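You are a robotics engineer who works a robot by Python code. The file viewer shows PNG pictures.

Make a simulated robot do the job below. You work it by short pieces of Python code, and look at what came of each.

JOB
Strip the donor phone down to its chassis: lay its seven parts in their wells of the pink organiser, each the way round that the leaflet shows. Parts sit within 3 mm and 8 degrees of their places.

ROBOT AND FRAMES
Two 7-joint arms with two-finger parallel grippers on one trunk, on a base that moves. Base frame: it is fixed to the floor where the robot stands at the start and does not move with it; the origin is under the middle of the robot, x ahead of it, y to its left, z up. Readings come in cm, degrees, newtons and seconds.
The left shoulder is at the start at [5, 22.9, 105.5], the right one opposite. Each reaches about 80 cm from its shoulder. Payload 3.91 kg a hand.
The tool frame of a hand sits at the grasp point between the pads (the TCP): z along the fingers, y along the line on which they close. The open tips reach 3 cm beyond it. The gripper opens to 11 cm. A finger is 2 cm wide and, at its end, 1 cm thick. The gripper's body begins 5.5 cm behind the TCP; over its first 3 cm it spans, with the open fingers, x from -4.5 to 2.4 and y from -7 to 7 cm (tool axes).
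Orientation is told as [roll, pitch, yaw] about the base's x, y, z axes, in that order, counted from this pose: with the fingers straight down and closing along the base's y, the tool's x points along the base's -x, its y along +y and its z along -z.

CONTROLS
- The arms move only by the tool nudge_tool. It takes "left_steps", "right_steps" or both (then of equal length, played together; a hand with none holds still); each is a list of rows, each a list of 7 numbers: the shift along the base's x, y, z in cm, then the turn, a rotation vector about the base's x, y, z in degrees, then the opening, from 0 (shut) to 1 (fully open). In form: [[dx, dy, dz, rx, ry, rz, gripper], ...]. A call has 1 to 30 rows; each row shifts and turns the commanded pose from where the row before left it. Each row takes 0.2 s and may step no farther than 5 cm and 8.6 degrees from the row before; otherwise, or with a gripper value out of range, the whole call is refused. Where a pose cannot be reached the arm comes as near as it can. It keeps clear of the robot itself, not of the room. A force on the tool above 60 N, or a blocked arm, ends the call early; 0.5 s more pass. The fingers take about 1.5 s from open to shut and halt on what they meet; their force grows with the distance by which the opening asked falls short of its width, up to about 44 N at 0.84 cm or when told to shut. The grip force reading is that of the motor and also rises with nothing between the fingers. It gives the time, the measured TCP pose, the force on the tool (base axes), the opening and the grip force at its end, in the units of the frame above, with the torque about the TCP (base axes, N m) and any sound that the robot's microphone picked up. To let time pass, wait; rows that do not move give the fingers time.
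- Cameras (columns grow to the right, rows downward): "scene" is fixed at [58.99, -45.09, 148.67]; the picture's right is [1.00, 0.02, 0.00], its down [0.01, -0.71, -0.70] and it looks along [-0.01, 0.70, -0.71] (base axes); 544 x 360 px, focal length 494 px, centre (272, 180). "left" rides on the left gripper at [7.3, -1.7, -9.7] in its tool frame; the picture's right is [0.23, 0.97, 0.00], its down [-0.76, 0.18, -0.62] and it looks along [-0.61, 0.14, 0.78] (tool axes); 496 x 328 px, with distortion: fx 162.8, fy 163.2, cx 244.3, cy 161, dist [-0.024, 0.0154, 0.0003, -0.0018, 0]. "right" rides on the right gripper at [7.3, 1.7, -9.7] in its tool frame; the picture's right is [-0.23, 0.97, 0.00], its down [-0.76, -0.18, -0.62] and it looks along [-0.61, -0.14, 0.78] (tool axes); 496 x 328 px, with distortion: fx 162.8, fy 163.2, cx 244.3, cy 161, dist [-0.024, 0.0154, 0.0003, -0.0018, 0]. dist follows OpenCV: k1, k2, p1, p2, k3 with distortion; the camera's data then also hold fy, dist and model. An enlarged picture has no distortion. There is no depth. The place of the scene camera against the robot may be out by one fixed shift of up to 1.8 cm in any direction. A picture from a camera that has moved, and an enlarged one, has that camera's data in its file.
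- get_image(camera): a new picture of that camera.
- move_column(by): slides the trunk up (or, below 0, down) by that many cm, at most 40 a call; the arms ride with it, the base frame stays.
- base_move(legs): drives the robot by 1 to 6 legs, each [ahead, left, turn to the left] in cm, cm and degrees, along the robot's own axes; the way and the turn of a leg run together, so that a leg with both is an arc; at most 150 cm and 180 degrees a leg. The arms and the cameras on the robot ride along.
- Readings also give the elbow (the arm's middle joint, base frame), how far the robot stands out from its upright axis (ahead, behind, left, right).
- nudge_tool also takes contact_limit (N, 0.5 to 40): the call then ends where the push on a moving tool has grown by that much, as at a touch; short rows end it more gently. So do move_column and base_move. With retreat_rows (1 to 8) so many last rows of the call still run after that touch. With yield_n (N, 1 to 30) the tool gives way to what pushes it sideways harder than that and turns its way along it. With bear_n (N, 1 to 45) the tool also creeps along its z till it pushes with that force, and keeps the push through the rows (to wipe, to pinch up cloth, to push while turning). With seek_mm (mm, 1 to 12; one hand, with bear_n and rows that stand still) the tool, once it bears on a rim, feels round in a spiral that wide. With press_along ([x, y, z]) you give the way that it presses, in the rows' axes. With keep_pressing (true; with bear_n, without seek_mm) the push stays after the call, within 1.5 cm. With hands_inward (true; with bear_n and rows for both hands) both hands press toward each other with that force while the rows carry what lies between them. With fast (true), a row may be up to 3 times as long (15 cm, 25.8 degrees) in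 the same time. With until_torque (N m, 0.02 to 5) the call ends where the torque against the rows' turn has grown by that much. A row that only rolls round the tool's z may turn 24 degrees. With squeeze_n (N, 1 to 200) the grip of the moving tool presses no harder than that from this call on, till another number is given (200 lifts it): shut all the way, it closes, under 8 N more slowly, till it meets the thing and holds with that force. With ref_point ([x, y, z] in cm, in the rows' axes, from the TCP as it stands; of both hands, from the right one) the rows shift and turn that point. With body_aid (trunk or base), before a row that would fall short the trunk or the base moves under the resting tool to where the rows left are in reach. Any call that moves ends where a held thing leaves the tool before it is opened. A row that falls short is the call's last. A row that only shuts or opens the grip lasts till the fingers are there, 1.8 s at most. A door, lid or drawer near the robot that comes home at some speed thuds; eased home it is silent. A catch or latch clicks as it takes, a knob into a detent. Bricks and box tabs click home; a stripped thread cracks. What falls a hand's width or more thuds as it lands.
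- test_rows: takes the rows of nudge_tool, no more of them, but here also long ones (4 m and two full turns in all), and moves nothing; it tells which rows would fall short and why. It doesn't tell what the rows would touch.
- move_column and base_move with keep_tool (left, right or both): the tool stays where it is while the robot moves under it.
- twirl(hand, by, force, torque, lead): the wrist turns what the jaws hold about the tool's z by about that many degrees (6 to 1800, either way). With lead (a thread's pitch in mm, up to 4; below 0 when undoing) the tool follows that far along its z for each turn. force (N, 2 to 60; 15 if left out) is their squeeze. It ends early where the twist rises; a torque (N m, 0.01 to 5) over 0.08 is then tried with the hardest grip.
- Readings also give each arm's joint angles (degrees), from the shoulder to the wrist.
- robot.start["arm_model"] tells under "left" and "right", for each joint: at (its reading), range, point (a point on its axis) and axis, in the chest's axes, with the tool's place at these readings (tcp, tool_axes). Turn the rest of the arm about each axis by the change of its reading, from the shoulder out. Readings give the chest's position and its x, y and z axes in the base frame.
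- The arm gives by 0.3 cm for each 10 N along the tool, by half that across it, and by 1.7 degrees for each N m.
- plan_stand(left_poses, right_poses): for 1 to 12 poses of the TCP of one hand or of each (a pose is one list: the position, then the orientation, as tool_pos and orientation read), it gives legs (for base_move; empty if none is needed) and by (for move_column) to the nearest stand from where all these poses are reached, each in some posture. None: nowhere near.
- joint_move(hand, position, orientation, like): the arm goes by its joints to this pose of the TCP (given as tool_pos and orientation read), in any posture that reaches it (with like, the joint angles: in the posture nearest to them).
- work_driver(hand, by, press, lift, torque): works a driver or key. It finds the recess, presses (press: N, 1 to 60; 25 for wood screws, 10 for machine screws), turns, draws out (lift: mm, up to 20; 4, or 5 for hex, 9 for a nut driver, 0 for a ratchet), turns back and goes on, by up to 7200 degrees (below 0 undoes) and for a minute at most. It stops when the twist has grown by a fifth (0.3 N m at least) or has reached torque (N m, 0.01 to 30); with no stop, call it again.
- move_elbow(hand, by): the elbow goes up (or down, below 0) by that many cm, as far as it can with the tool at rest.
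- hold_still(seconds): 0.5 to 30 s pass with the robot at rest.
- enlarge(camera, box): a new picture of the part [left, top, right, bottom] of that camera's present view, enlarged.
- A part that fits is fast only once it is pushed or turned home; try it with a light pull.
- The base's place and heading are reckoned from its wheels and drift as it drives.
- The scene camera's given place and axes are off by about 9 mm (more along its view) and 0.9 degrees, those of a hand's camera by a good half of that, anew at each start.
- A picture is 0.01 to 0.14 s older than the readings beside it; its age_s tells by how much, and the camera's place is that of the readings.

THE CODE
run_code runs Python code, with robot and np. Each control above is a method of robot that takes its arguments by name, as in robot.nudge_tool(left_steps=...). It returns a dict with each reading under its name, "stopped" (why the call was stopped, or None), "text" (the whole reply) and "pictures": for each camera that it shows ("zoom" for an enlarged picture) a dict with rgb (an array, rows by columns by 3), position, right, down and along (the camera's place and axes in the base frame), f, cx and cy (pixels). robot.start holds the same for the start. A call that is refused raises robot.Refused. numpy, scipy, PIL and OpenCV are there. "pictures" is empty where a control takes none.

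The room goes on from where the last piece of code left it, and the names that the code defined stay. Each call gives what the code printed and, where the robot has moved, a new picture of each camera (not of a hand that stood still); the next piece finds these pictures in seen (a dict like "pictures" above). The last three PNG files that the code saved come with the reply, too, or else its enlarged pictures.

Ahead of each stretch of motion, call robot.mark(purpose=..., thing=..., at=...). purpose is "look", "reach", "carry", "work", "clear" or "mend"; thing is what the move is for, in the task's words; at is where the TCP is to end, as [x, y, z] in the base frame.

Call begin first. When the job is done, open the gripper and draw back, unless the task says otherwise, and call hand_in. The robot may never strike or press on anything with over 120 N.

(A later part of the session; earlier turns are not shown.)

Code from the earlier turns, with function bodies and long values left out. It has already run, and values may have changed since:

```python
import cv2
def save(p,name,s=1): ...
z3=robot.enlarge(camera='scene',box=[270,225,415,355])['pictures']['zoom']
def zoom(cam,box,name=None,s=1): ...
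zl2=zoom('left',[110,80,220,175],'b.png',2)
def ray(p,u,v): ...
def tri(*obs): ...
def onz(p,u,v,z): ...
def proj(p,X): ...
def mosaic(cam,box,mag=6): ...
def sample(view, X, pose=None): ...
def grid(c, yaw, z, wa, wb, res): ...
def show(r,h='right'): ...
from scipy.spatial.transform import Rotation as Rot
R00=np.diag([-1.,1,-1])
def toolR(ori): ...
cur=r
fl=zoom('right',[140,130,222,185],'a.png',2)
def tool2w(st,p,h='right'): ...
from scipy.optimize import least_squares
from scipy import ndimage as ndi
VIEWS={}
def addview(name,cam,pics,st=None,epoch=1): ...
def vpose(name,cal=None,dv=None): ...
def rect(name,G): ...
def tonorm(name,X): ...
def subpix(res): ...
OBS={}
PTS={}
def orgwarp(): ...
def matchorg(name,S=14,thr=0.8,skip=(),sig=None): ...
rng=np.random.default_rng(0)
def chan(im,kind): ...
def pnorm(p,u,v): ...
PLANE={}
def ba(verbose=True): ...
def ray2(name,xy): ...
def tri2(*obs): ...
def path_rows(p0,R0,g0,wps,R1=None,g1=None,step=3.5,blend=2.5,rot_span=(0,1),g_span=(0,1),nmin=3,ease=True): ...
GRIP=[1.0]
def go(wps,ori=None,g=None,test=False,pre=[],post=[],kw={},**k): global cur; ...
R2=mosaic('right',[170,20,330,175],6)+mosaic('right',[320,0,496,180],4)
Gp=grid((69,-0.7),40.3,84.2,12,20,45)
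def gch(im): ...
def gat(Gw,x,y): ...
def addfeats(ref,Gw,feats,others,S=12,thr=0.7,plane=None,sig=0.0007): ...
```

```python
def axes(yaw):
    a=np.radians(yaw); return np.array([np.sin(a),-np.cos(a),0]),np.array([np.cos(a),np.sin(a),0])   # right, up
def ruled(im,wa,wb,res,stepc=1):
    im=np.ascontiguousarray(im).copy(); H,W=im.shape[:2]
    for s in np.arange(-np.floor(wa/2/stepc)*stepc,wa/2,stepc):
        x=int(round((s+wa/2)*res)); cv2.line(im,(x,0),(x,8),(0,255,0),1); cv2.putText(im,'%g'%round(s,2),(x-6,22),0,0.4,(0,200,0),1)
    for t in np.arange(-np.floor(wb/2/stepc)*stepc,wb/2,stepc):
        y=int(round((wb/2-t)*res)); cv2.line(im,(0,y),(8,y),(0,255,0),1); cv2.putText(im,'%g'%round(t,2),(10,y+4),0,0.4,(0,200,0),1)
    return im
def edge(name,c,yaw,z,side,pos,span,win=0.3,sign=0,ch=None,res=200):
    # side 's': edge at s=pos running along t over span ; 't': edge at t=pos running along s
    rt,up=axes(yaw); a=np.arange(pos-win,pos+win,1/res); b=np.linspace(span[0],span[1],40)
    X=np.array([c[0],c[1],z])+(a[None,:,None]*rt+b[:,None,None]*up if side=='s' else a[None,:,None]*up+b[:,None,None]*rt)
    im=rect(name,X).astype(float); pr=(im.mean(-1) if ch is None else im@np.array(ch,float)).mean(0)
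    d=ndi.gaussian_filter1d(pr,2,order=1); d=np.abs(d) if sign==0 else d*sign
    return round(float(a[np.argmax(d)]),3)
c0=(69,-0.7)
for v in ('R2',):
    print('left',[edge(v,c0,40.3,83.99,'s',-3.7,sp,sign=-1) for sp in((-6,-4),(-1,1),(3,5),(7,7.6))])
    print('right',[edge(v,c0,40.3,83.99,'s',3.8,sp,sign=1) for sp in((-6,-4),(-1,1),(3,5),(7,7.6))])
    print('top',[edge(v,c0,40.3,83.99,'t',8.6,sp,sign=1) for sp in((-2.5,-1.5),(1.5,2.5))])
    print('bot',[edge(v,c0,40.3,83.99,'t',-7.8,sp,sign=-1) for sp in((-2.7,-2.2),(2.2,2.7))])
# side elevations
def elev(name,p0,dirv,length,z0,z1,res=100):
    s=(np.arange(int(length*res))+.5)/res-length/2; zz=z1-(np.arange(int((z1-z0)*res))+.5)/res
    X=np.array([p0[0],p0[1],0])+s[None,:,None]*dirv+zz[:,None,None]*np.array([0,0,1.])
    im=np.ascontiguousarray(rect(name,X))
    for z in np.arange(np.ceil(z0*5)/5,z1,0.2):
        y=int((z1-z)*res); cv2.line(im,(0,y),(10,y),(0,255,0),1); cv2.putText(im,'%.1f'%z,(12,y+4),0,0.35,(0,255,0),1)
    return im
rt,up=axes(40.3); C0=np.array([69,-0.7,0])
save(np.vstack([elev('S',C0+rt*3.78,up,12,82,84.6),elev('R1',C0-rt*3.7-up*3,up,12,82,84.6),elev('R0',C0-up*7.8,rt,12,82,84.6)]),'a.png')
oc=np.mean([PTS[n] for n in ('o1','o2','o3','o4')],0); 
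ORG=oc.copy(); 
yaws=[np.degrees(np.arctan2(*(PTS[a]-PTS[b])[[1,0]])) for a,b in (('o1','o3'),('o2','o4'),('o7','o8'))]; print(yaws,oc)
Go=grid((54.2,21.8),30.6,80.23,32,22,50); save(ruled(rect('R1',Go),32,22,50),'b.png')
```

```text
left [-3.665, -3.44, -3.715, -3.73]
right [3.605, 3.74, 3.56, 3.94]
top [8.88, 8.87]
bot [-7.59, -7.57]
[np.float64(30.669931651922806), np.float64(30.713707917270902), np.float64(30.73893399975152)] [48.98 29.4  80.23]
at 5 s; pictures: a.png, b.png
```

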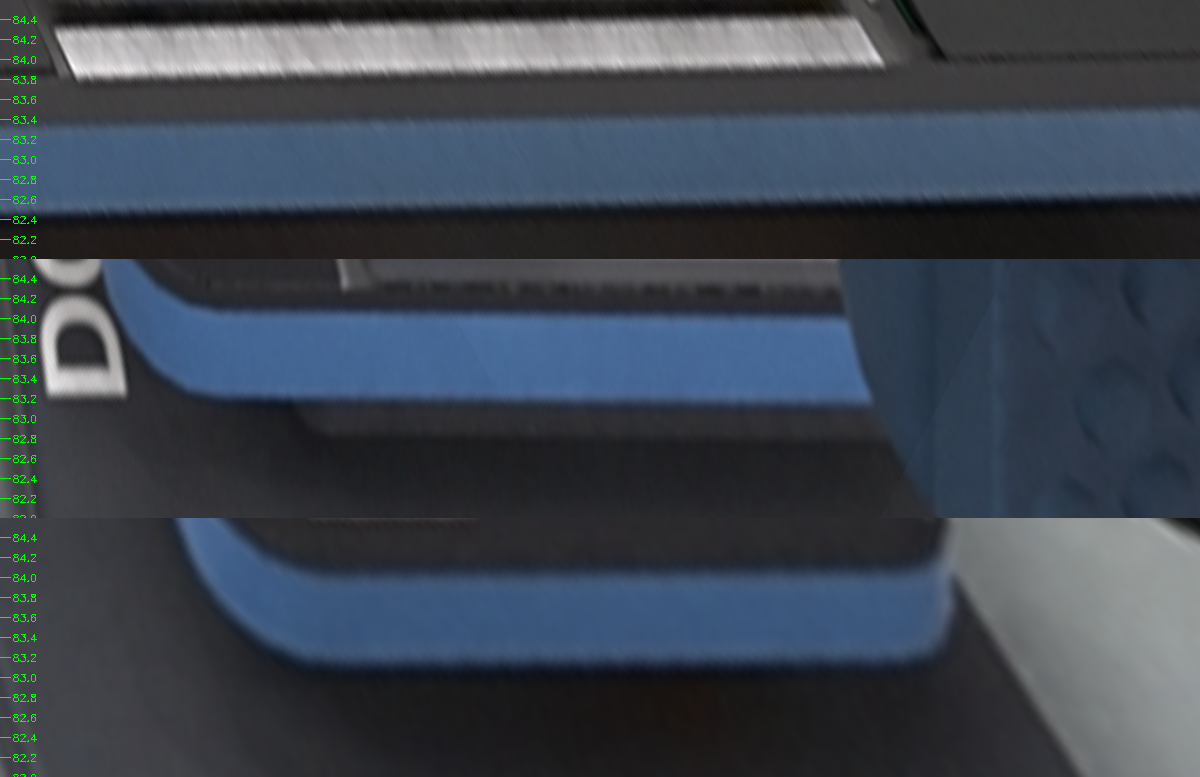

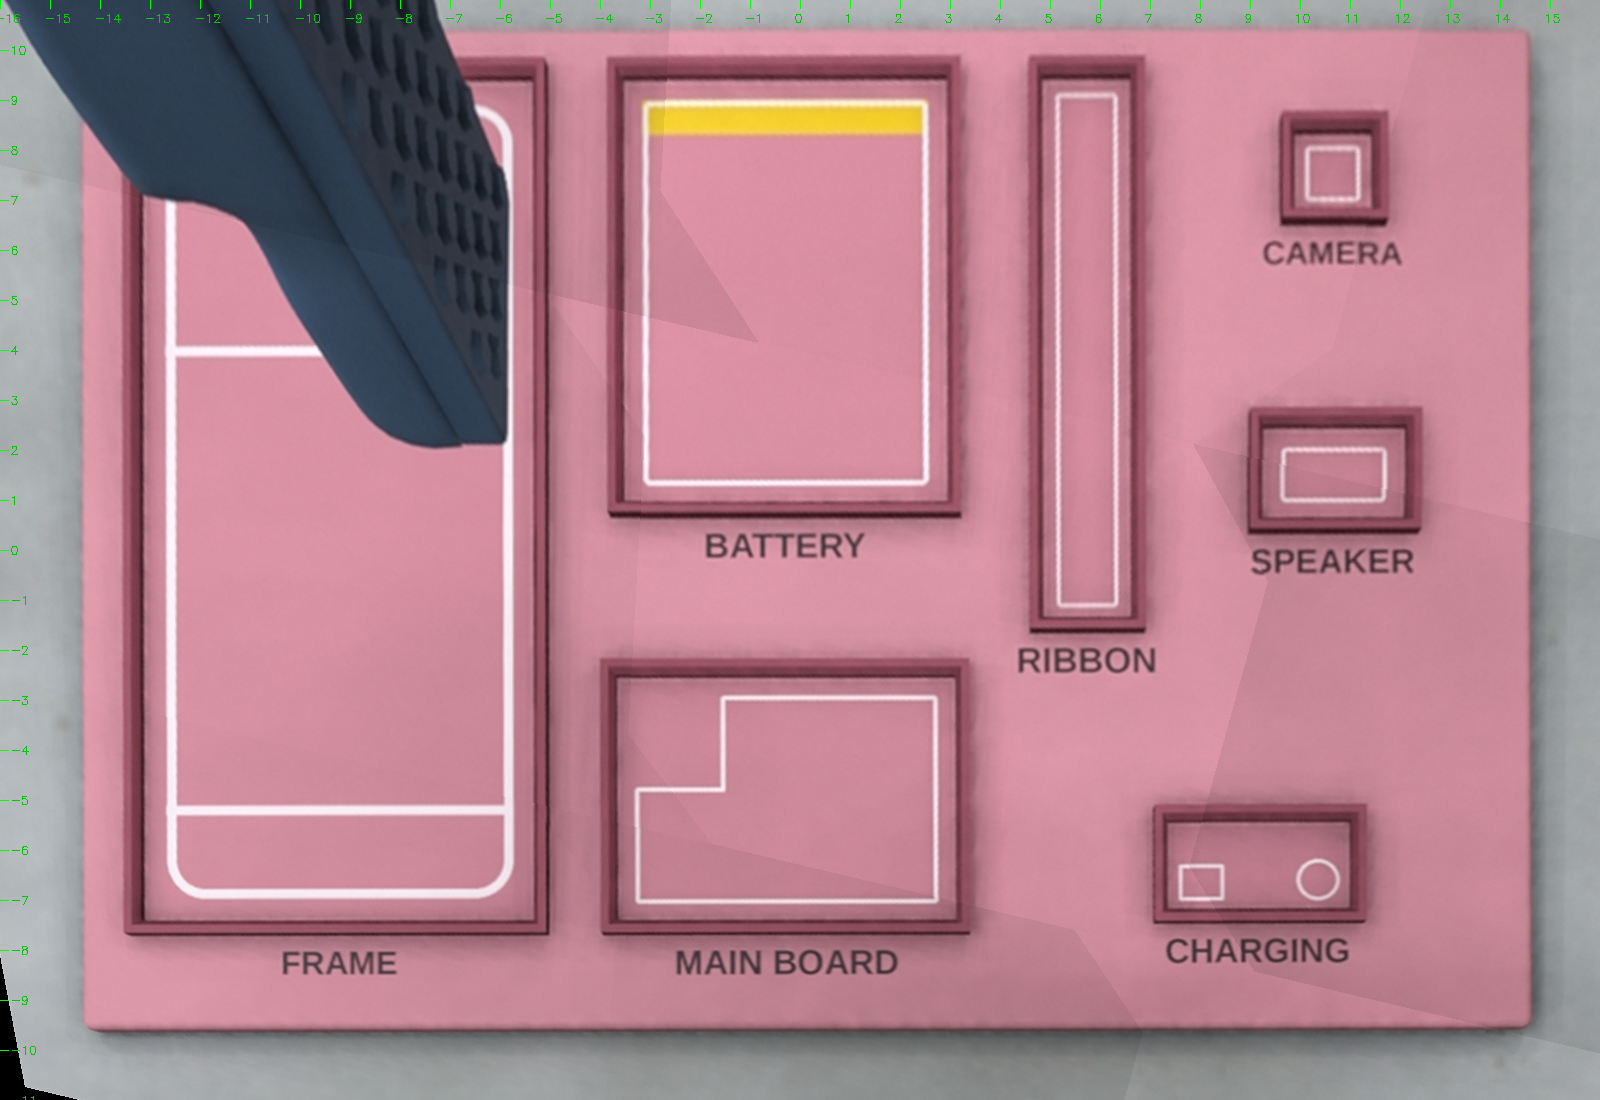

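```python
OC=np.array([54.2,21.8,0.]); OY=30.7; ZO=80.23
def org(s,t,z=ZO):
    rt,up=axes(OY); return OC+s*rt+t*up+np.array([0,0,z])
def toorg(X):
    rt,up=axes(OY); d=np.asarray(X)-OC; return np.array([d@rt,d@up])
def line(name,c,yaw,z,side,pos,span,win=0.25,res=200):
    rt,up=axes(yaw); a=np.arange(pos-win,pos+win,1/res); b=np.linspace(span[0],span[1],40)
    X=np.array([c[0],c[1],z])+(a[None,:,None]*rt+b[:,None,None]*up if side=='s' else a[None,:,None]*up+b[:,None,None]*rt)
    pr=rect(name,X).astype(float)[...,1].mean(0); w=np.clip(pr-(pr.max()+np.median(pr))/2,0,None); return float((w*a).sum()/w.sum())
BOX={'frame':(-12.55,-5.8,-6.85,8.85),'battery':(-3.05,2.55,1.35,8.95),'ribbon':(5.15,6.32,-1.1,9.1),'camera':(10.15,11.2,7.0,8.05),'speaker':(9.65,11.7,1.0,2.0),'main':(-3.25,2.73,-7.02,-2.95)}
WELL={}
for n,(a,b,c,d) in BOX.items():
    o=[]
    for v in ('S','R1'):
        sp=(c+.2*(d-c),c+.4*(d-c)); sq=(a+.6*(b-a),a+.8*(b-a)); w=0.15 if n in('camera','speaker','ribbon') else .25
        e=np.array([line(v,OC,OY,ZO,'s',a,sp,w),line(v,OC,OY,ZO,'s',b,sp,w),line(v,OC,OY,ZO,'t',c,sq,w),line(v,OC,OY,ZO,'t',d,sq,w)]); o.append(e)
        print(n,v,e,'centre',(e[0]+e[1]).round(2)/2,(e[2]+e[3]).round(2)/2)
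    e=o[0]; WELL[n]=np.array([e[0]+e[1],e[2]+e[3]])/2
pc=C0+0.65*up+0.0*rt
save(ruled(rect('R2',grid(pc,40.6,83.99,10,18,70)),10,18,70),'a.png')
Gs=grid(org(9,1.5),OY,ZO+0.3,9,19,60)
save(np.hstack([ruled(rect(v,Gs),9,19,60) for v in ('S','R1','R2')]),'b.png'); print(pc)
```

```text
frame S [-12.57  -5.83  -6.86   8.8 ] centre -9.2 0.97
frame R1 [-12.58  -5.84  -6.86   8.77] centre -9.205 0.96
battery S [-3.07  2.54  1.35  8.92] centre -0.265 5.135
battery R1 [-3.08  2.52  1.34  8.93] centre -0.275 5.135
ribbon S [ 5.18  6.34 -1.11  9.07] centre 5.76 3.985
ribbon R1 [ 5.17  6.32 -1.11  9.08] centre 5.745 3.985
camera S [10.17 11.18  6.99  8.01] centre 10.675 7.495
camera R1 [10.16 11.18  6.99  8.02] centre 10.67 7.505
speaker S [ 9.67 11.69  0.97  1.99] centre 10.68 1.475
speaker R1 [ 9.65 11.7   0.98  1.99] centre 10.675 1.48
main S [-3.26  2.72 -7.02 -2.96] centre -0.27 -4.99
main R1 [-3.26  2.71 -7.03 -2.96] centre -0.275 -4.99
[69.5  -0.28  0.  ]
at 5 s; pictures: a.png, b.png
```

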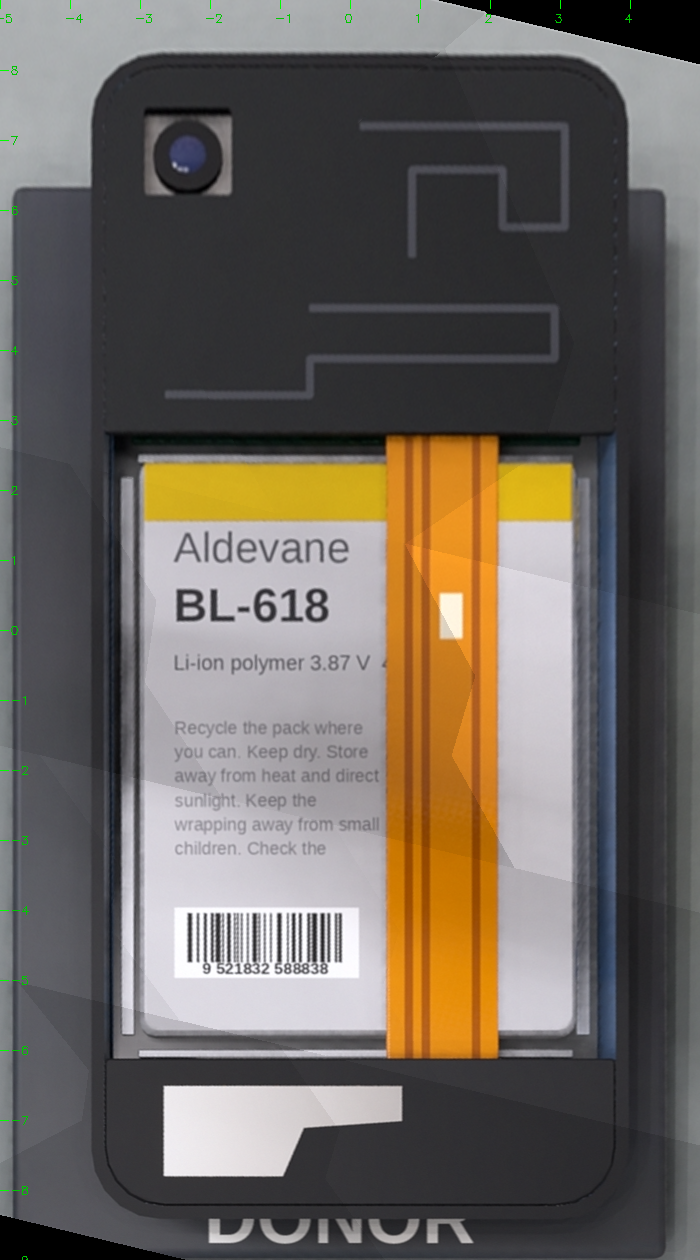

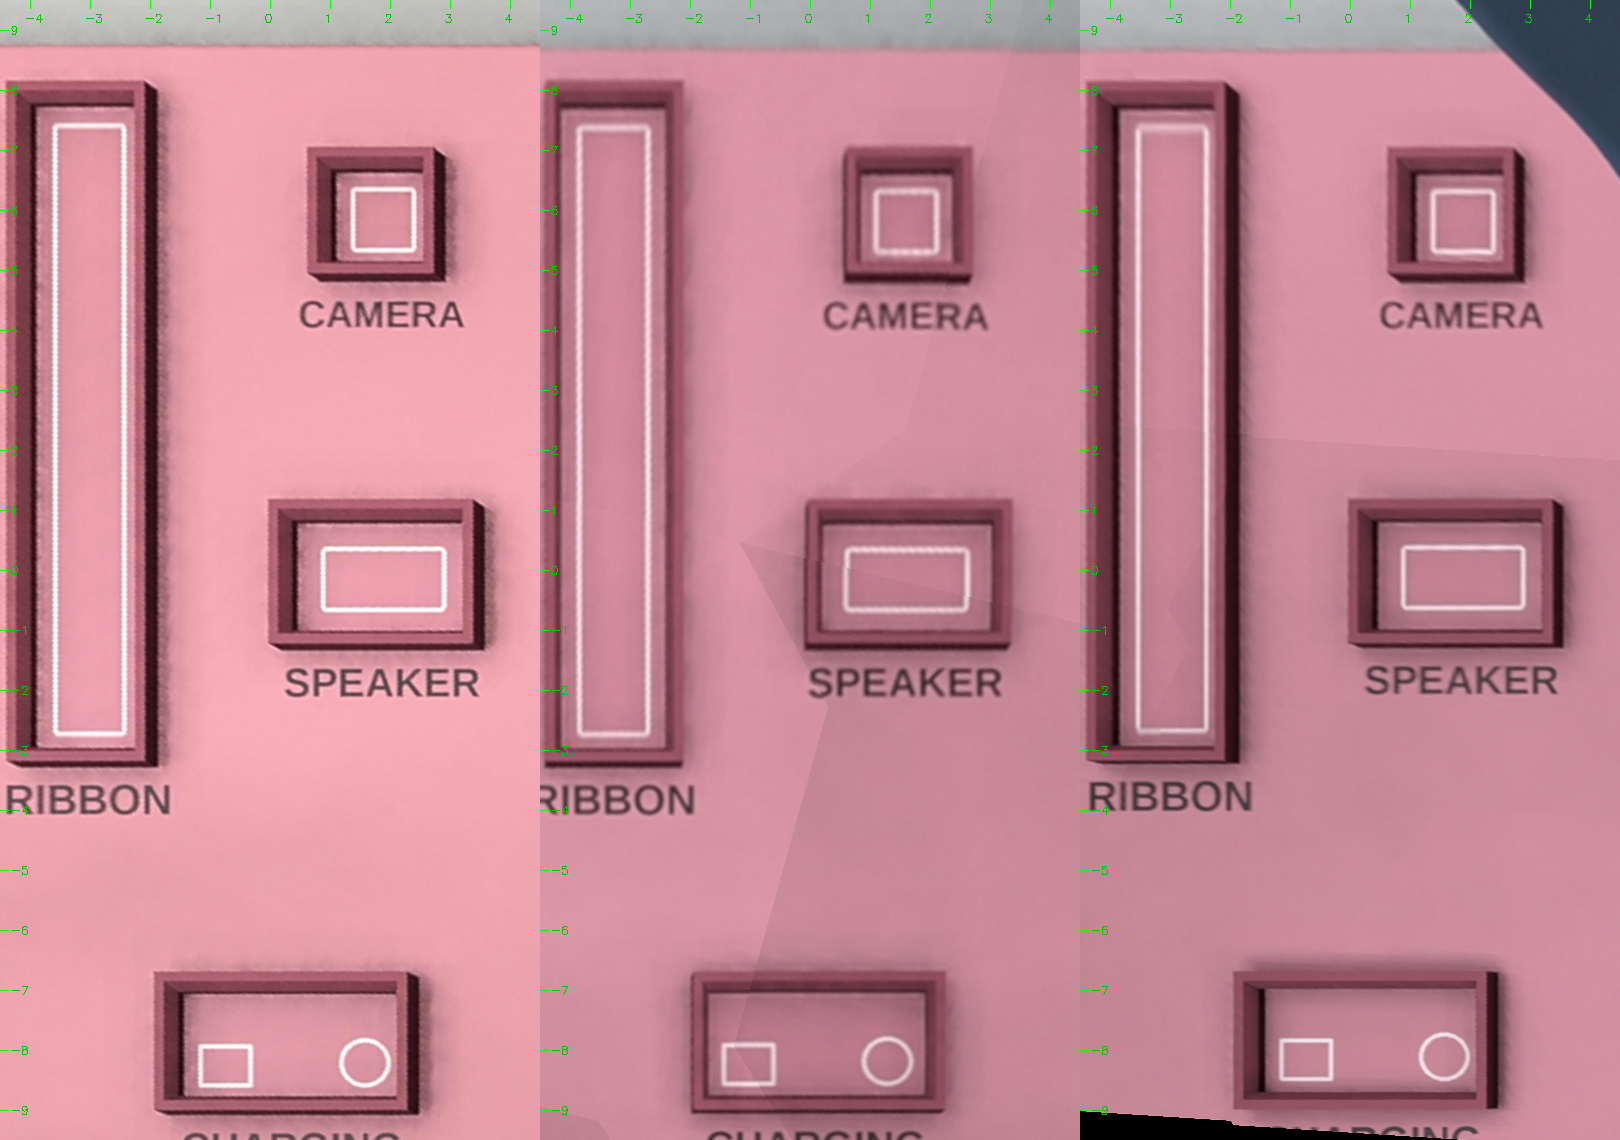

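```python
PY=40.6; rt,up=axes(PY); PC=pc+0.15*rt-0.10*up
def ph(s,t,z):
    rt,up=axes(PY); return PC+s*rt+t*up+np.array([0,0,z])
def toph(X):
    rt,up=axes(PY); d=np.asarray(X)-PC; return np.array([d@rt,d@up])
WELL['charging']=np.array([9.22,-6.35])
tgt=ph(0,0.7,86.54); print(tgt)
robot.mark(purpose='reach',thing='frame',at=tgt.tolist())
go([tgt+[0,0,2.5],tgt],PY,0.8,step=1.8)
print('err',np.array(cur['right_tool_pos'])-tgt)
R3=mosaic('right',[150,20,350,180],4); addview('R3','right',R3,cur)
save(ruled(rect('R3',grid(PC,PY,83.99,12,18,60)),12,18,60),'a.png')
```

```text
[70.05 -0.   86.54]
t 6.7 stopped None | pos [70.06, 0.02, 86.53] ori [0.0, 0.1, 41.3] F [0.2, -0.4, -0.4] T [-0.04, 0.0, -0.01] w 8.89 gf 0.1 q [91.7, 58.1, -92.6, 88.2, -89.1, 89.0, -160.8]
  > right joints allow a turn about the tool's z of: [330.0, -10.0]
err [ 0.01  0.02 -0.01]
at 7 s; pictures: scene, right, a.png
```

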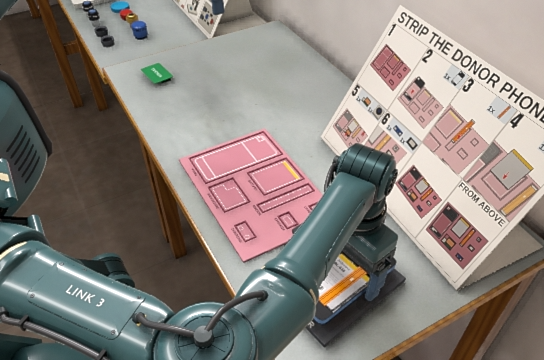

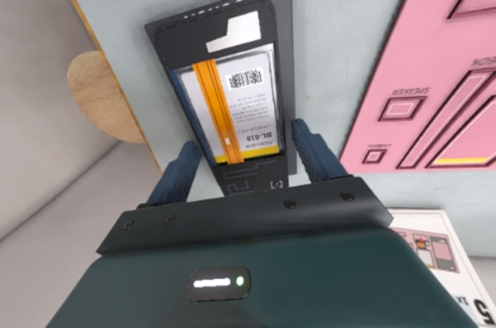

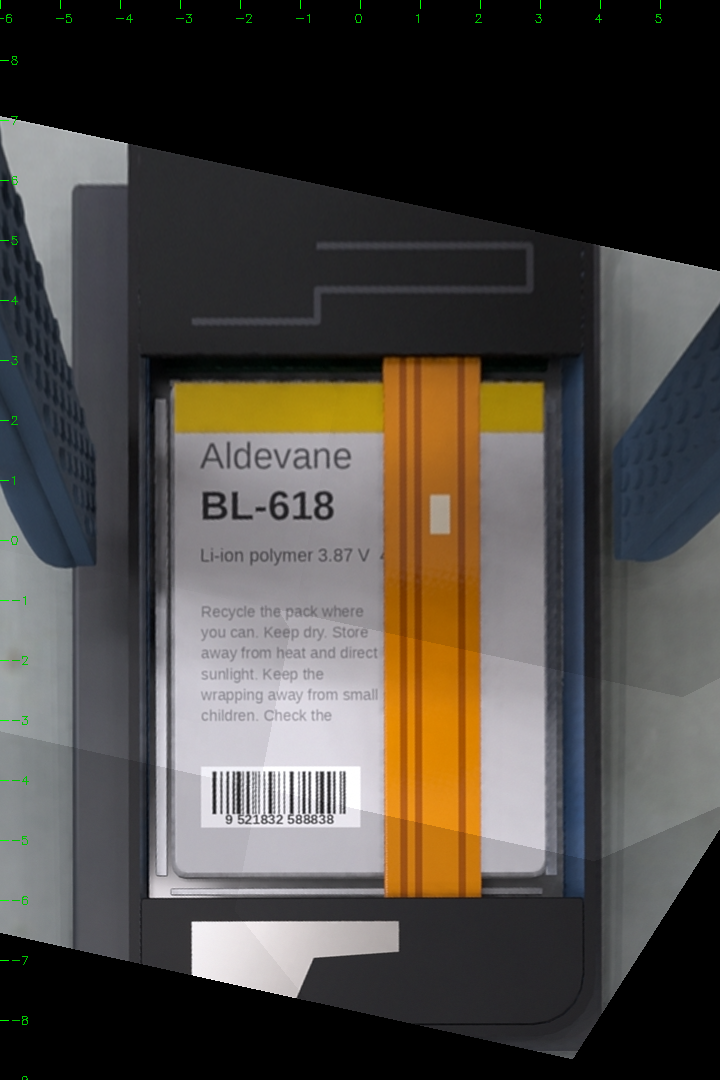

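```python
def rematch(ref,name,names,h=0.4,S=12,res=45,yaw=None,thr=0.7,sig=0.0007):
    s=''
    for n in names:
        if (ref,n) not in OBS: continue
        hh=h[n] if isinstance(h,dict) else h
        o,d=ray2(ref,OBS[(ref,n)][0]); X=o+d*(PTS[n][2]-o[2])/d[2]
        W=2*(int(hh*res)+S+20)+1; Gw=grid(X,yaw or PY,X[2],W/res,W/res,res); c=W//2; k=int(hh*res)
        ia,ib=rect(ref,Gw),rect(name,Gw); OBS.pop((name,n),None)
        if (ib[c-k:c+k,c-k:c+k].sum(-1)==0).mean()>0.02: continue
        A,B=gch(ia),gch(ib)
        a,b,m=subpix(cv2.matchTemplate(B[c-k-S:c+k+S+1,c-k-S:c+k+S+1],A[c-k:c+k+1,c-k:c+k+1],cv2.TM_CCOEFF_NORMED))
        s+=' %s(%.1f,%.1f|%.2f)'%(n,a-S,b-S,m)
        if m>thr: OBS[(name,n)]=(tonorm(name,gat(Gw,c+a-S,c+b-S)),0.0003 if VIEWS[name]['cam']=='scene' else sig)
    print(name,s)
rematch('R2','R3',['f0','f1','f6','f7','rib0','b0','b1','b2'],h=0.5,S=14)
R3+=mosaic('right',[335,0,496,180],4); print(matchorg('R3',S=20))
ba(); print({n:PTS[n] for n in ('rib0','b0','f0','f4','o9','o10')})
```

```text
R3  f0(0.3,-2.1|0.96) f1(2.4,-2.8|0.98) f6(0.6,-8.7|0.98) f7(2.6,-9.1|0.87) rib0(2.3,-6.5|0.98) b0(1.0,-3.7|0.98) b1(0.8,-6.6|0.97) b2(1.1,-5.0|0.95)
[('o6', np.float32(-8.9), np.float32(-2.6), 0.84), ('o7', np.float32(-8.1), np.float32(-6.2), 0.93), ('o8', np.float32(-7.9), np.float32(-2.2), 0.95), ('o9', np.float32(-6.2), np.float32(-5.4), 0.96), ('o10', np.float32(-5.8), np.float32(-3.4), 0.97), ('t4', np.float32(-6.2), np.float32(-5.0), 0.98), ('t5', np.float32(-5.9), np.float32(-2.6), 0.96)]
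cost 40.6 {'scene': array([ 0.8 , -0.24,  1.14,  0.49, -0.46, -0.15]), 'left': array([ 0.3 ,  0.28,  0.06, -0.09, -0.76, -0.38]), 'right': array([ 0.15,  0.02, -0.42, -0.06, -0.23, -0.23]), 'drift': array([-0.07,  0.08, -0.  ])} {'a': np.float64(0.973119291899326), 'zt': np.float64(3.003310193326311)}
sd right [0.02 0.03 0.05 0.06 0.06 0.08] planes {'btop': np.float64(83.88), 'ftop': np.float64(84.1), 'org': np.float64(80.34)} [0.07 0.06 0.06]
S 42 med 0.16 d [ 0. -0.  0.  0. -0. -0.] bad []
L0 37 med 0.21 d [ 0.01 -0.    0.02 -0.02  0.05  0.02] bad []
R0 30 med 0.28 d [-0.01  0.01 -0.03  0.01  0.02  0.03] bad []
R1 31 med 0.35 d [-0.01  0.01  0.02 -0.01 -0.01  0.02] bad []
L1 12 med 0.42 d [-0.01  0.01 -0.02  0.01 -0.06 -0.03] bad []
R2 25 med 0.28 d [ 0.    0.04 -0.04 -0.05  0.04 -0.08] bad []
R3 15 med 0.33 d [ 0.02 -0.06  0.04  0.06 -0.06  0.03] bad []
fing [-0.28 -0.    0.02  0.11  0.11  0.15  0.12 -0.32]
{'rib0': array([70.66, -1.22, 83.95]), 'b0': array([65.36, -2.22, 83.88]), 'f0': array([62.83, -2.5 , 84.1 ]), 'f4': array([76.85,  2.1 , 84.1 ]), 'o9': array([66.1 , 16.42, 80.33]), 'o10': array([60.93, 13.35, 80.33])}
at 7 s; pictures: 114_zoom.png, 115_zoom.png, 116_zoom.png
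```

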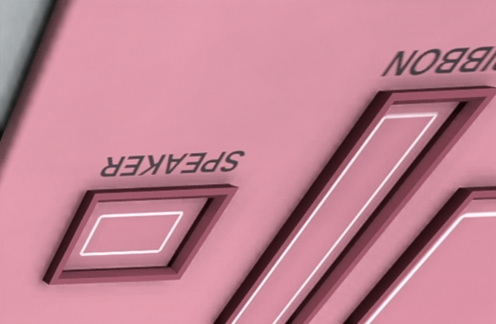

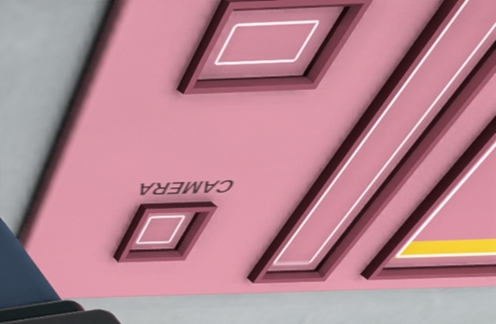

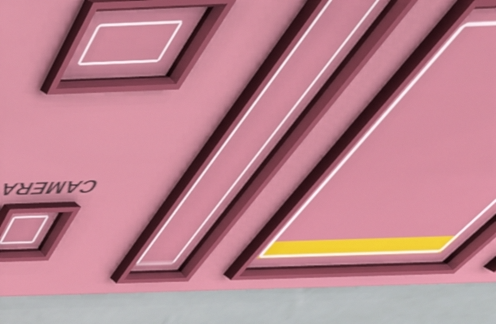

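```python
def rows(rs,**kw):
    global cur
    cur=robot.nudge_tool(right_steps=[[float(a) for a in r] for r in rs],**kw); GRIP[0]=rs[-1][6]; show(cur)
    for l in cur['text'].split('\n'):
        if not any(l.startswith(s) for s in('t:','left_','right_','trunk','robot x','stands','chest','right joints')): print('  >',l)
    return cur
rows([[0,0,0.07,0,0,-0.5,0.74],[0,0,0,0,0,0,0]],squeeze_n=14)
grasp=dict(cur)
if 7.2<cur['right_grip_width']<7.9:
    robot.mark(purpose='carry',thing='frame',at=(np.array(cur['right_tool_pos'])+[0,0,2]).tolist())
    rows([[0,0,d,0,0,0,0] for d in (0.15,0.3,0.45,0.55,0.55)],contact_limit=8)
zoom('scene',[280,225,410,335],'a.png',2)
```

```text
t 8.0 stopped None | pos [70.01, 0.07, 86.66] ori [0.0, 0.1, 40.3] F [0.7, -2.4, -0.8] T [0.04, -0.04, 0.08] w 7.56 gf 12.0 q [91.8, 58.1, -92.5, 88.2, -89.1, 89.1, -160.0]
t 9.3 stopped stopped in row 4 (right hand): the force on the tool changed by as much as was asked; the commanded pose now lies on the row's line, as far along as the tool got | pos [70.02, 0.07, 86.66] ori [0.0, 0.1, 40.4] F [-0.5, -0.1, -1.6] T [-0.03, 0.03, 0.01] w 7.56 gf 11.7 q [91.6, 58.1, -92.3, 88.2, -89.1, 89.3, -160.0]
  > stopped in row 4 (right hand): the force on the tool changed by as much as was asked; the commanded pose now lies on the row's line, as far along as the tool got
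at 9 s; pictures: scene, right, a.png
```

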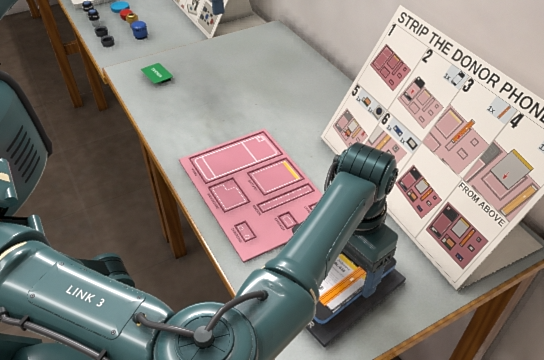

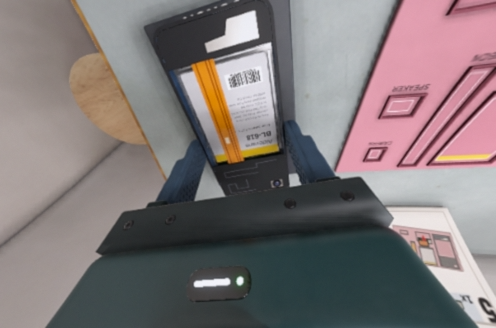

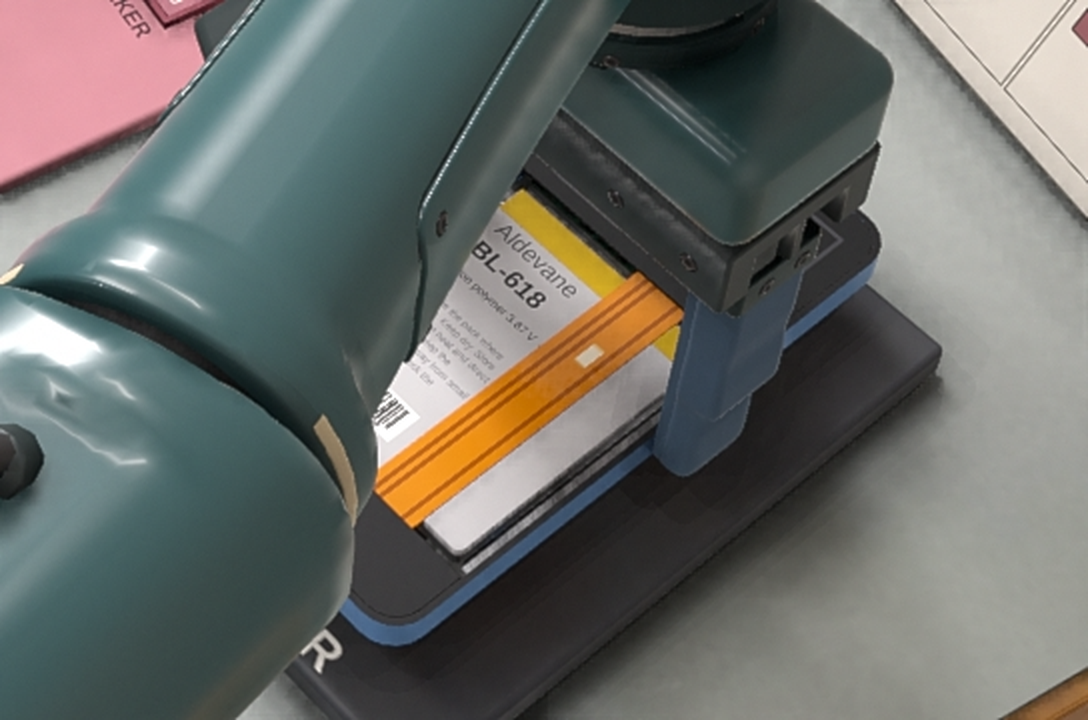

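```python
rt,up=axes(PY)
save(np.vstack([elev('R1',ph(-3.83,0,0),up,18,81,85,70),elev('L0',ph(-3.83,0,0),up,18,81,85,70),elev('S',ph(3.83,0,0),up,18,81,85,70)]),'a.png')
save(np.hstack([cv2.resize(fl['rgb'][130:230,260:380],None,fx=5,fy=5,interpolation=cv2.INTER_CUBIC)]),'b.png')
zoom('scene',[395,60,475,125],'c.png',2)
```

```text
at 9 s; pictures: a.png, b.png, c.png
```

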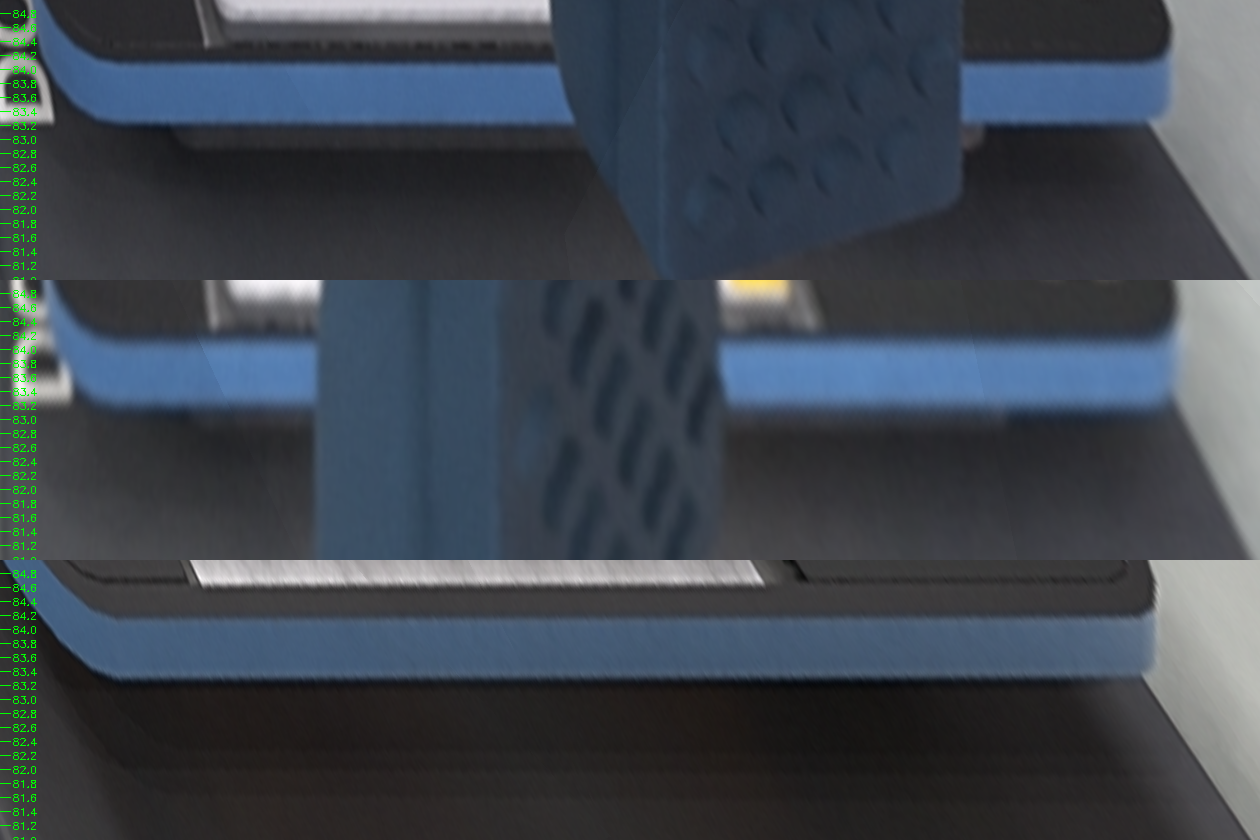

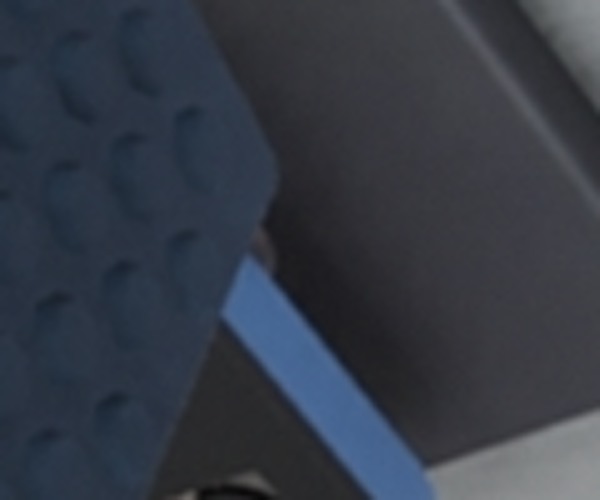

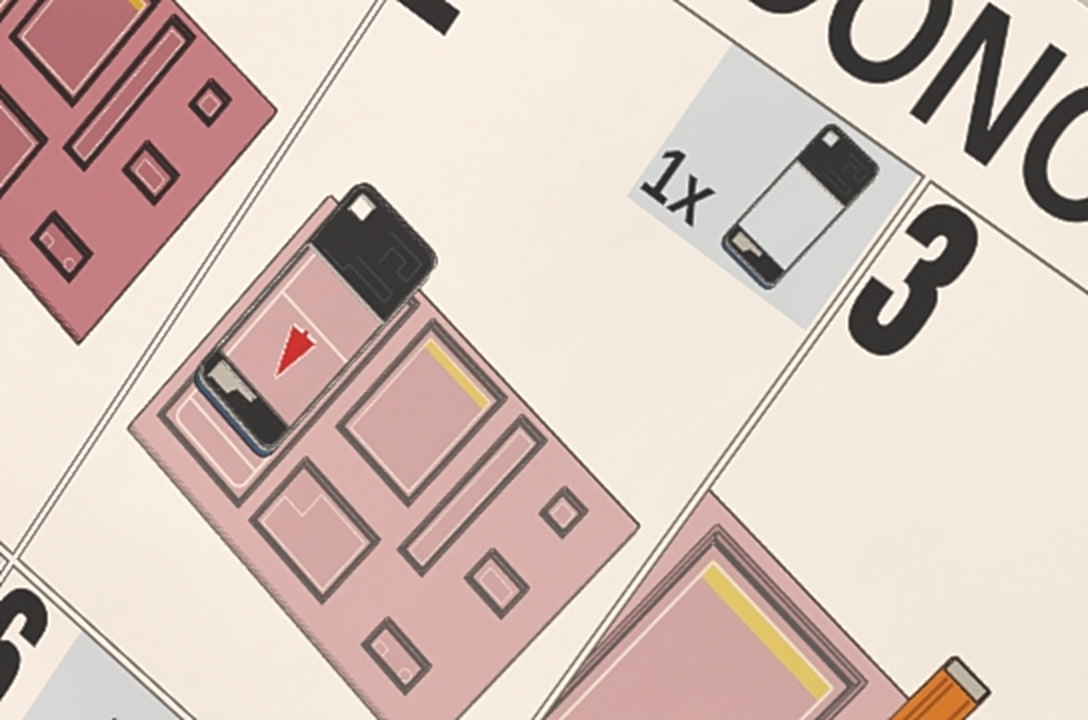

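```python
robot.mark(purpose='work',thing='frame',at=(np.array(cur['right_tool_pos'])+[0,0,2]).tolist())
rows([[0,0,d,0,0,0,0] for d in (0.05,0.1,0.15,0.15,0.15,0.15,0.15,0.2,0.25,0.3,0.35)],contact_limit=20,squeeze_n=30)
zoom('scene',[280,225,410,335],'a.png',2)
```

```text
t 11.9 stopped None | pos [69.96, 0.04, 88.76] ori [-0.1, 0.1, 40.4] F [-0.8, 0.1, -0.3] T [-0.02, 0.01, -0.01] w 7.55 gf 24.9 q [93.4, 58.0, -91.3, 88.0, -88.2, 91.9, -160.1]
  > heard: pop
at 12 s; pictures: scene, right, a.png
```

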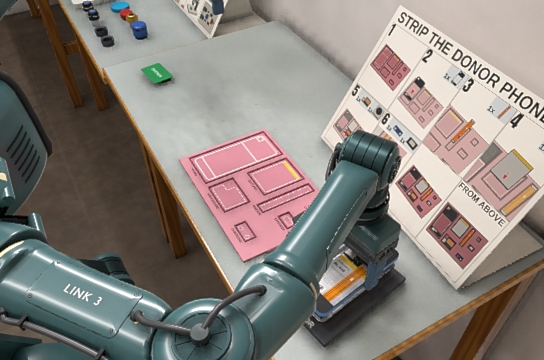

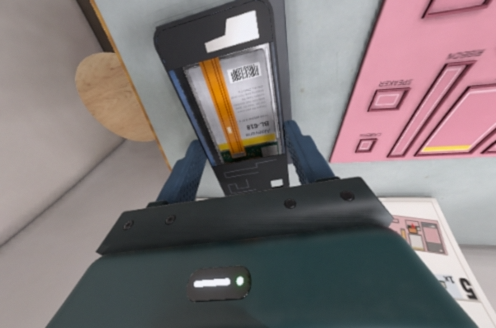

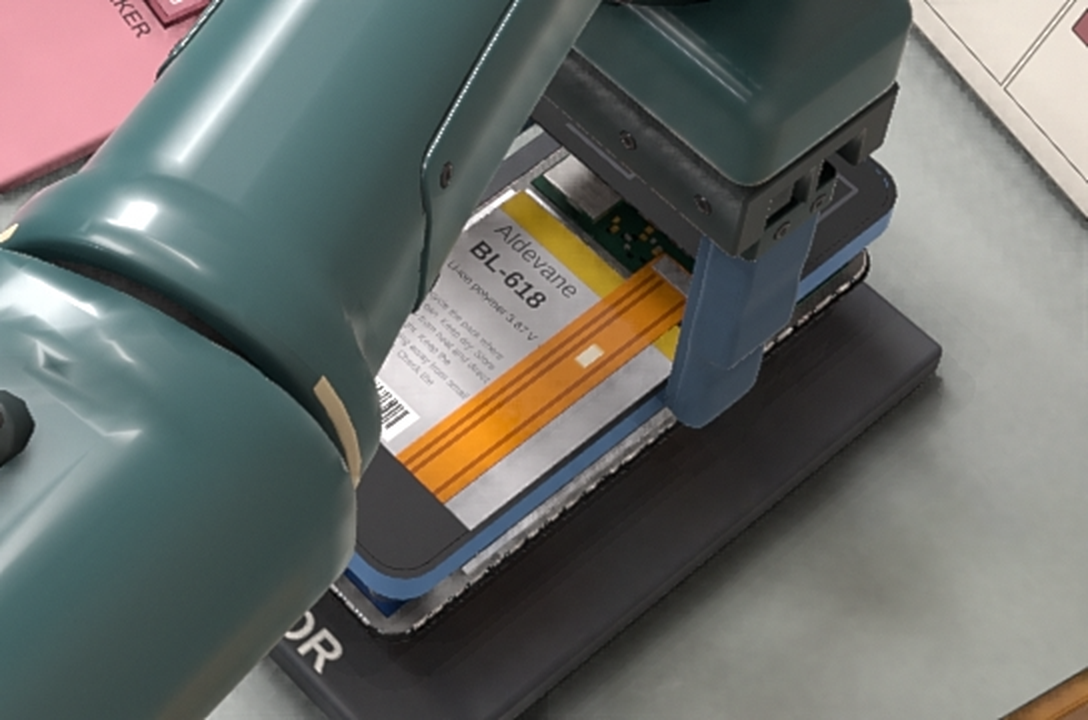

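```python
def TT(st): 
    T=np.eye(4); T[:3,:3]=toolR(st['right_orientation']); T[:3,3]=st['right_tool_pos']; return T
def app(T,X): return np.asarray(X)@T[:3,:3].T+T[:3,3]
def partpose(ref,name,pts,T0,h=0.45,S=14,res=50,thr=0.6,prior=(0.3,0.3,0.15,3,3,5),it=2):
    pts=np.array(pts,float); T=T0.copy(); cen=app(T0,pts).mean(0); hs=[h]*len(pts) if np.isscalar(h) else h
    def mk(x):
        D=np.eye(4); D[:3,:3]=Rot.from_rotvec(np.radians(x[3:])).as_matrix(); D[:3,3]=cen+x[:3]-D[:3,:3]@cen; return D@T0
    x=np.zeros(6)
    for _ in range(it):
        ob=[];sc=[]
        for X,hh in zip(pts,hs):
            k=int(hh*res); W=2*(k+S+20)+1; c=W//2; Gw=grid(X,PY,X[2],W/res,W/res,res); G2=app(T,Gw)
            A,B=gch(rect(ref,Gw)),gch(rect(name,G2))
            a,b,m=subpix(cv2.matchTemplate(B[c-k-S:c+k+S+1,c-k-S:c+k+S+1],A[c-k:c+k+1,c-k:c+k+1],cv2.TM_CCOEFF_NORMED)); sc.append(round(m,2))
            if m>thr: ob.append((X,tonorm(name,gat(G2,c+a-S,c+b-S))))
        f=lambda x:np.r_[np.concatenate([(tonorm(name,app(mk(x),X))-xy)/0.001 for X,xy in ob]),x/np.array(prior)]
        s=least_squares(f,x,loss='soft_l1'); x=s.x; T=mk(x)
    print('partpose d',x,'scores',sc,'res',np.abs(s.fun[:-6]).max().round(2)); return T
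R4=mosaic('right',[150,0,350,200],4)+mosaic('right',[335,0,496,180],4); addview('R4','right',R4,cur)
print(len(matchorg('R4',S=16)))
FP=[PTS[n] for n in ('f0','f1','f2','f3','f6','f7','f5','f8')]
Tf=partpose('R2','R4',FP,TT(cur)@np.linalg.inv(TT(grasp)))
H=np.linalg.inv(TT(cur))@Tf   # part(world at start) -> tool
print('frame centre in tool',app(H,ph(0,0,84.1)),'up axis in tool',H[:3,:3]@up,'normal',H[:3,:3]@[0,0,1])
save(ruled(rect('R4',app(Tf,grid(PC,PY,84.1,12,18,60))),12,18,60),'a.png')
```

```text
8
partpose d [ 0.11  0.04 -0.01  0.   -0.02 -0.23] scores [0.96, 0.99, 0.79, 1.0, 0.99, 0.99, 0.97, 0.99] res 1.15
frame centre in tool [ 0.61 -0.13  2.57] up axis in tool [-1.  0. -0.] normal [ 0.  0. -1.]
at 12 s; pictures: a.png
```

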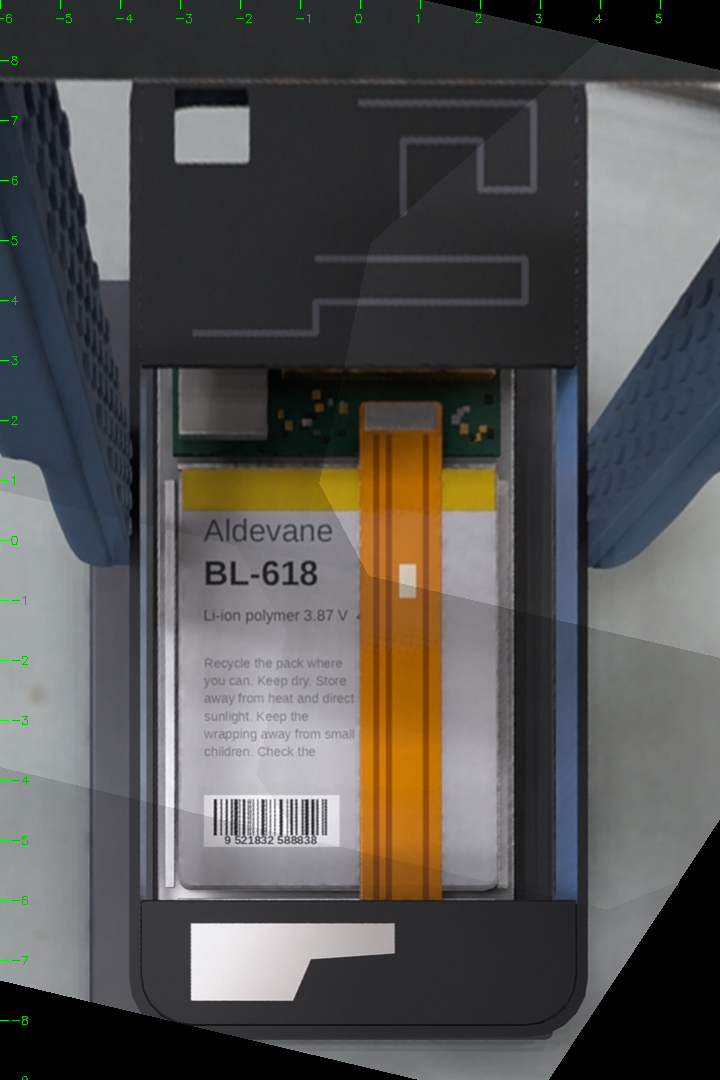

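```python
def wells():
    global ZO,OY
    ZO=float(PTS['o0'][2]); OY=float(np.mean([np.degrees(np.arctan2(*(PTS[a]-PTS[b])[[1,0]])) for a,b in (('o1','o3'),('o2','o4'),('o7','o8'))]))
    for n,(a,b,c,d) in BOX.items():
        v='S';sp=(c+.2*(d-c),c+.4*(d-c)); sq=(a+.6*(b-a),a+.8*(b-a)); w=0.17 if n in('camera','speaker','ribbon') else .25
        e=np.array([line(v,OC,OY,ZO,'s',a,sp,w),line(v,OC,OY,ZO,'s',b,sp,w),line(v,OC,OY,ZO,'t',c,sq,w),line(v,OC,OY,ZO,'t',d,sq,w)])
        WELL[n]=np.array([e[0]+e[1],e[2]+e[3]])/2
    print(ZO,OY,WELL)
wells()
def toolfor(H,c_start,well,zc,dyaw=None):
    # tool pose that puts part point c_start (start world coords) at the well centre, height zc, turned to the organiser
    D=np.eye(4); D[:3,:3]=Rot.from_euler('z',OY-PY if dyaw is None else dyaw,degrees=True).as_matrix(); D[:3,3]=org(*well,zc)-D[:3,:3]@c_start
    T=D@np.linalg.inv(H); return T[:3,3],Rot.from_matrix(T[:3,:3]@R00).as_euler('xyz',degrees=True)
p,o=toolfor(H,ph(-0.03,0,84.1),WELL['frame'],ZO+0.9); print(p,o)
p0=np.array(cur['right_tool_pos'])
wp=[p0+[-1,1.5,1.5],[p[0]+1,p[1]-1.5,89.5],p+[0,0,1.3]]
go(wp,o,test=True,blend=4)
```

```text
80.33669267448288 30.719932264014943 {'frame': array([-9.12,  0.97]), 'battery': array([-0.21,  5.13]), 'ribbon': array([5.8 , 3.98]), 'camera': array([10.7 ,  7.48]), 'speaker': array([10.7 ,  1.48]), 'main': array([-0.21, -4.97]), 'charging': array([ 9.22, -6.35])}
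[50.85 30.53 83.81] [ 0.01  0.11 30.65]
17 every row is in reach
at 12 s; pictures: scene
```

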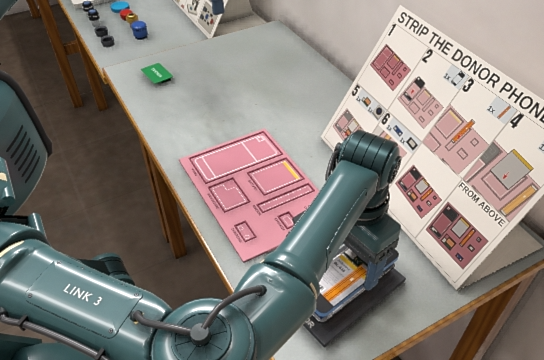

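```python
robot.mark(purpose='carry',thing='frame',at=p.tolist())
go(wp,o,blend=4)
print('err',np.array(cur['right_tool_pos'])-wp[-1])
R5=mosaic('right',[0,0,400,200],4); addview('R5','right',R5,cur)
S1=mosaic('scene',[280,225,410,335]); addview('S1','scene',S1)
print(matchorg('R5',S=14))
Tf=partpose('R2','R5',FP,TT(cur)@H)
save(ruled(rect('R5',grid(org(*WELL['frame']),OY,ZO,14,20,55)),14,20,55),'a.png')
save(ruled(rect('S1',grid(PC,PY,83.8,10,18,70)),10,18,70),'b.png')
```

```text
t 15.5 stopped None | pos [50.93, 30.63, 84.88] ori [0.0, 0.1, 30.6] F [-0.1, 0.4, 0.9] T [0.01, -0.01, 0.0] w 7.55 gf 25.3 q [89.4, 9.4, -92.3, 77.5, -90.0, 87.6, -112.2]
  > right joints allow a turn about the tool's z of: [280.0, -60.0]
err [ 0.08  0.1  -0.23]
[('o1', np.float32(1.0), np.float32(0.6), 0.98), ('o2', np.float32(0.8), np.float32(0.1), 0.99), ('o5', np.float32(1.0), np.float32(-0.0), 0.98), ('o6', np.float32(1.3), np.float32(-0.2), 0.94), ('o7', np.float32(0.4), np.float32(-0.1), 0.88), ('o8', np.float32(1.7), np.float32(-0.5), 0.94), ('o10', np.float32(1.9), np.float32(-0.5), 0.95), ('o11', np.float32(3.0), np.float32(-0.2), 0.98), ('o13', np.float32(1.4), np.float32(0.0), 0.99), ('o14', np.float32(1.4), np.float32(-0.0), 0.99), ('o15', np.float32(1.3), np.float32(-0.0), 0.99), ('o16', np.float32(1.7), np.float32(-0.1), 0.94), ('o17', np.float32(2.0), np.float32(0.0), 0.97), ('o18', np.float32(1.5), np.float32(0.0), 0.97), ('t1', np.float32(2.8), np.float32(0.5), 0.97), ('t2', np.float32(2.1), np.float32(-0.2), 0.99), ('t3', np.float32(3.0), np.float32(-0.1), 0.99), ('t4', np.float32(2.6), np.float32(-0.5), 0.95), ('t5', np.float32(3.6), np.float32(-0.5), 0.94)]
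partpose d [-0.11 -0.07  0.16 -0.08 -0.03  0.15] scores [0.95, 0.99, 0.84, 1.0, 0.99, 0.99, 0.99, 0.99] res 0.3
at 16 s; pictures: scene, right, a.png, b.png
```

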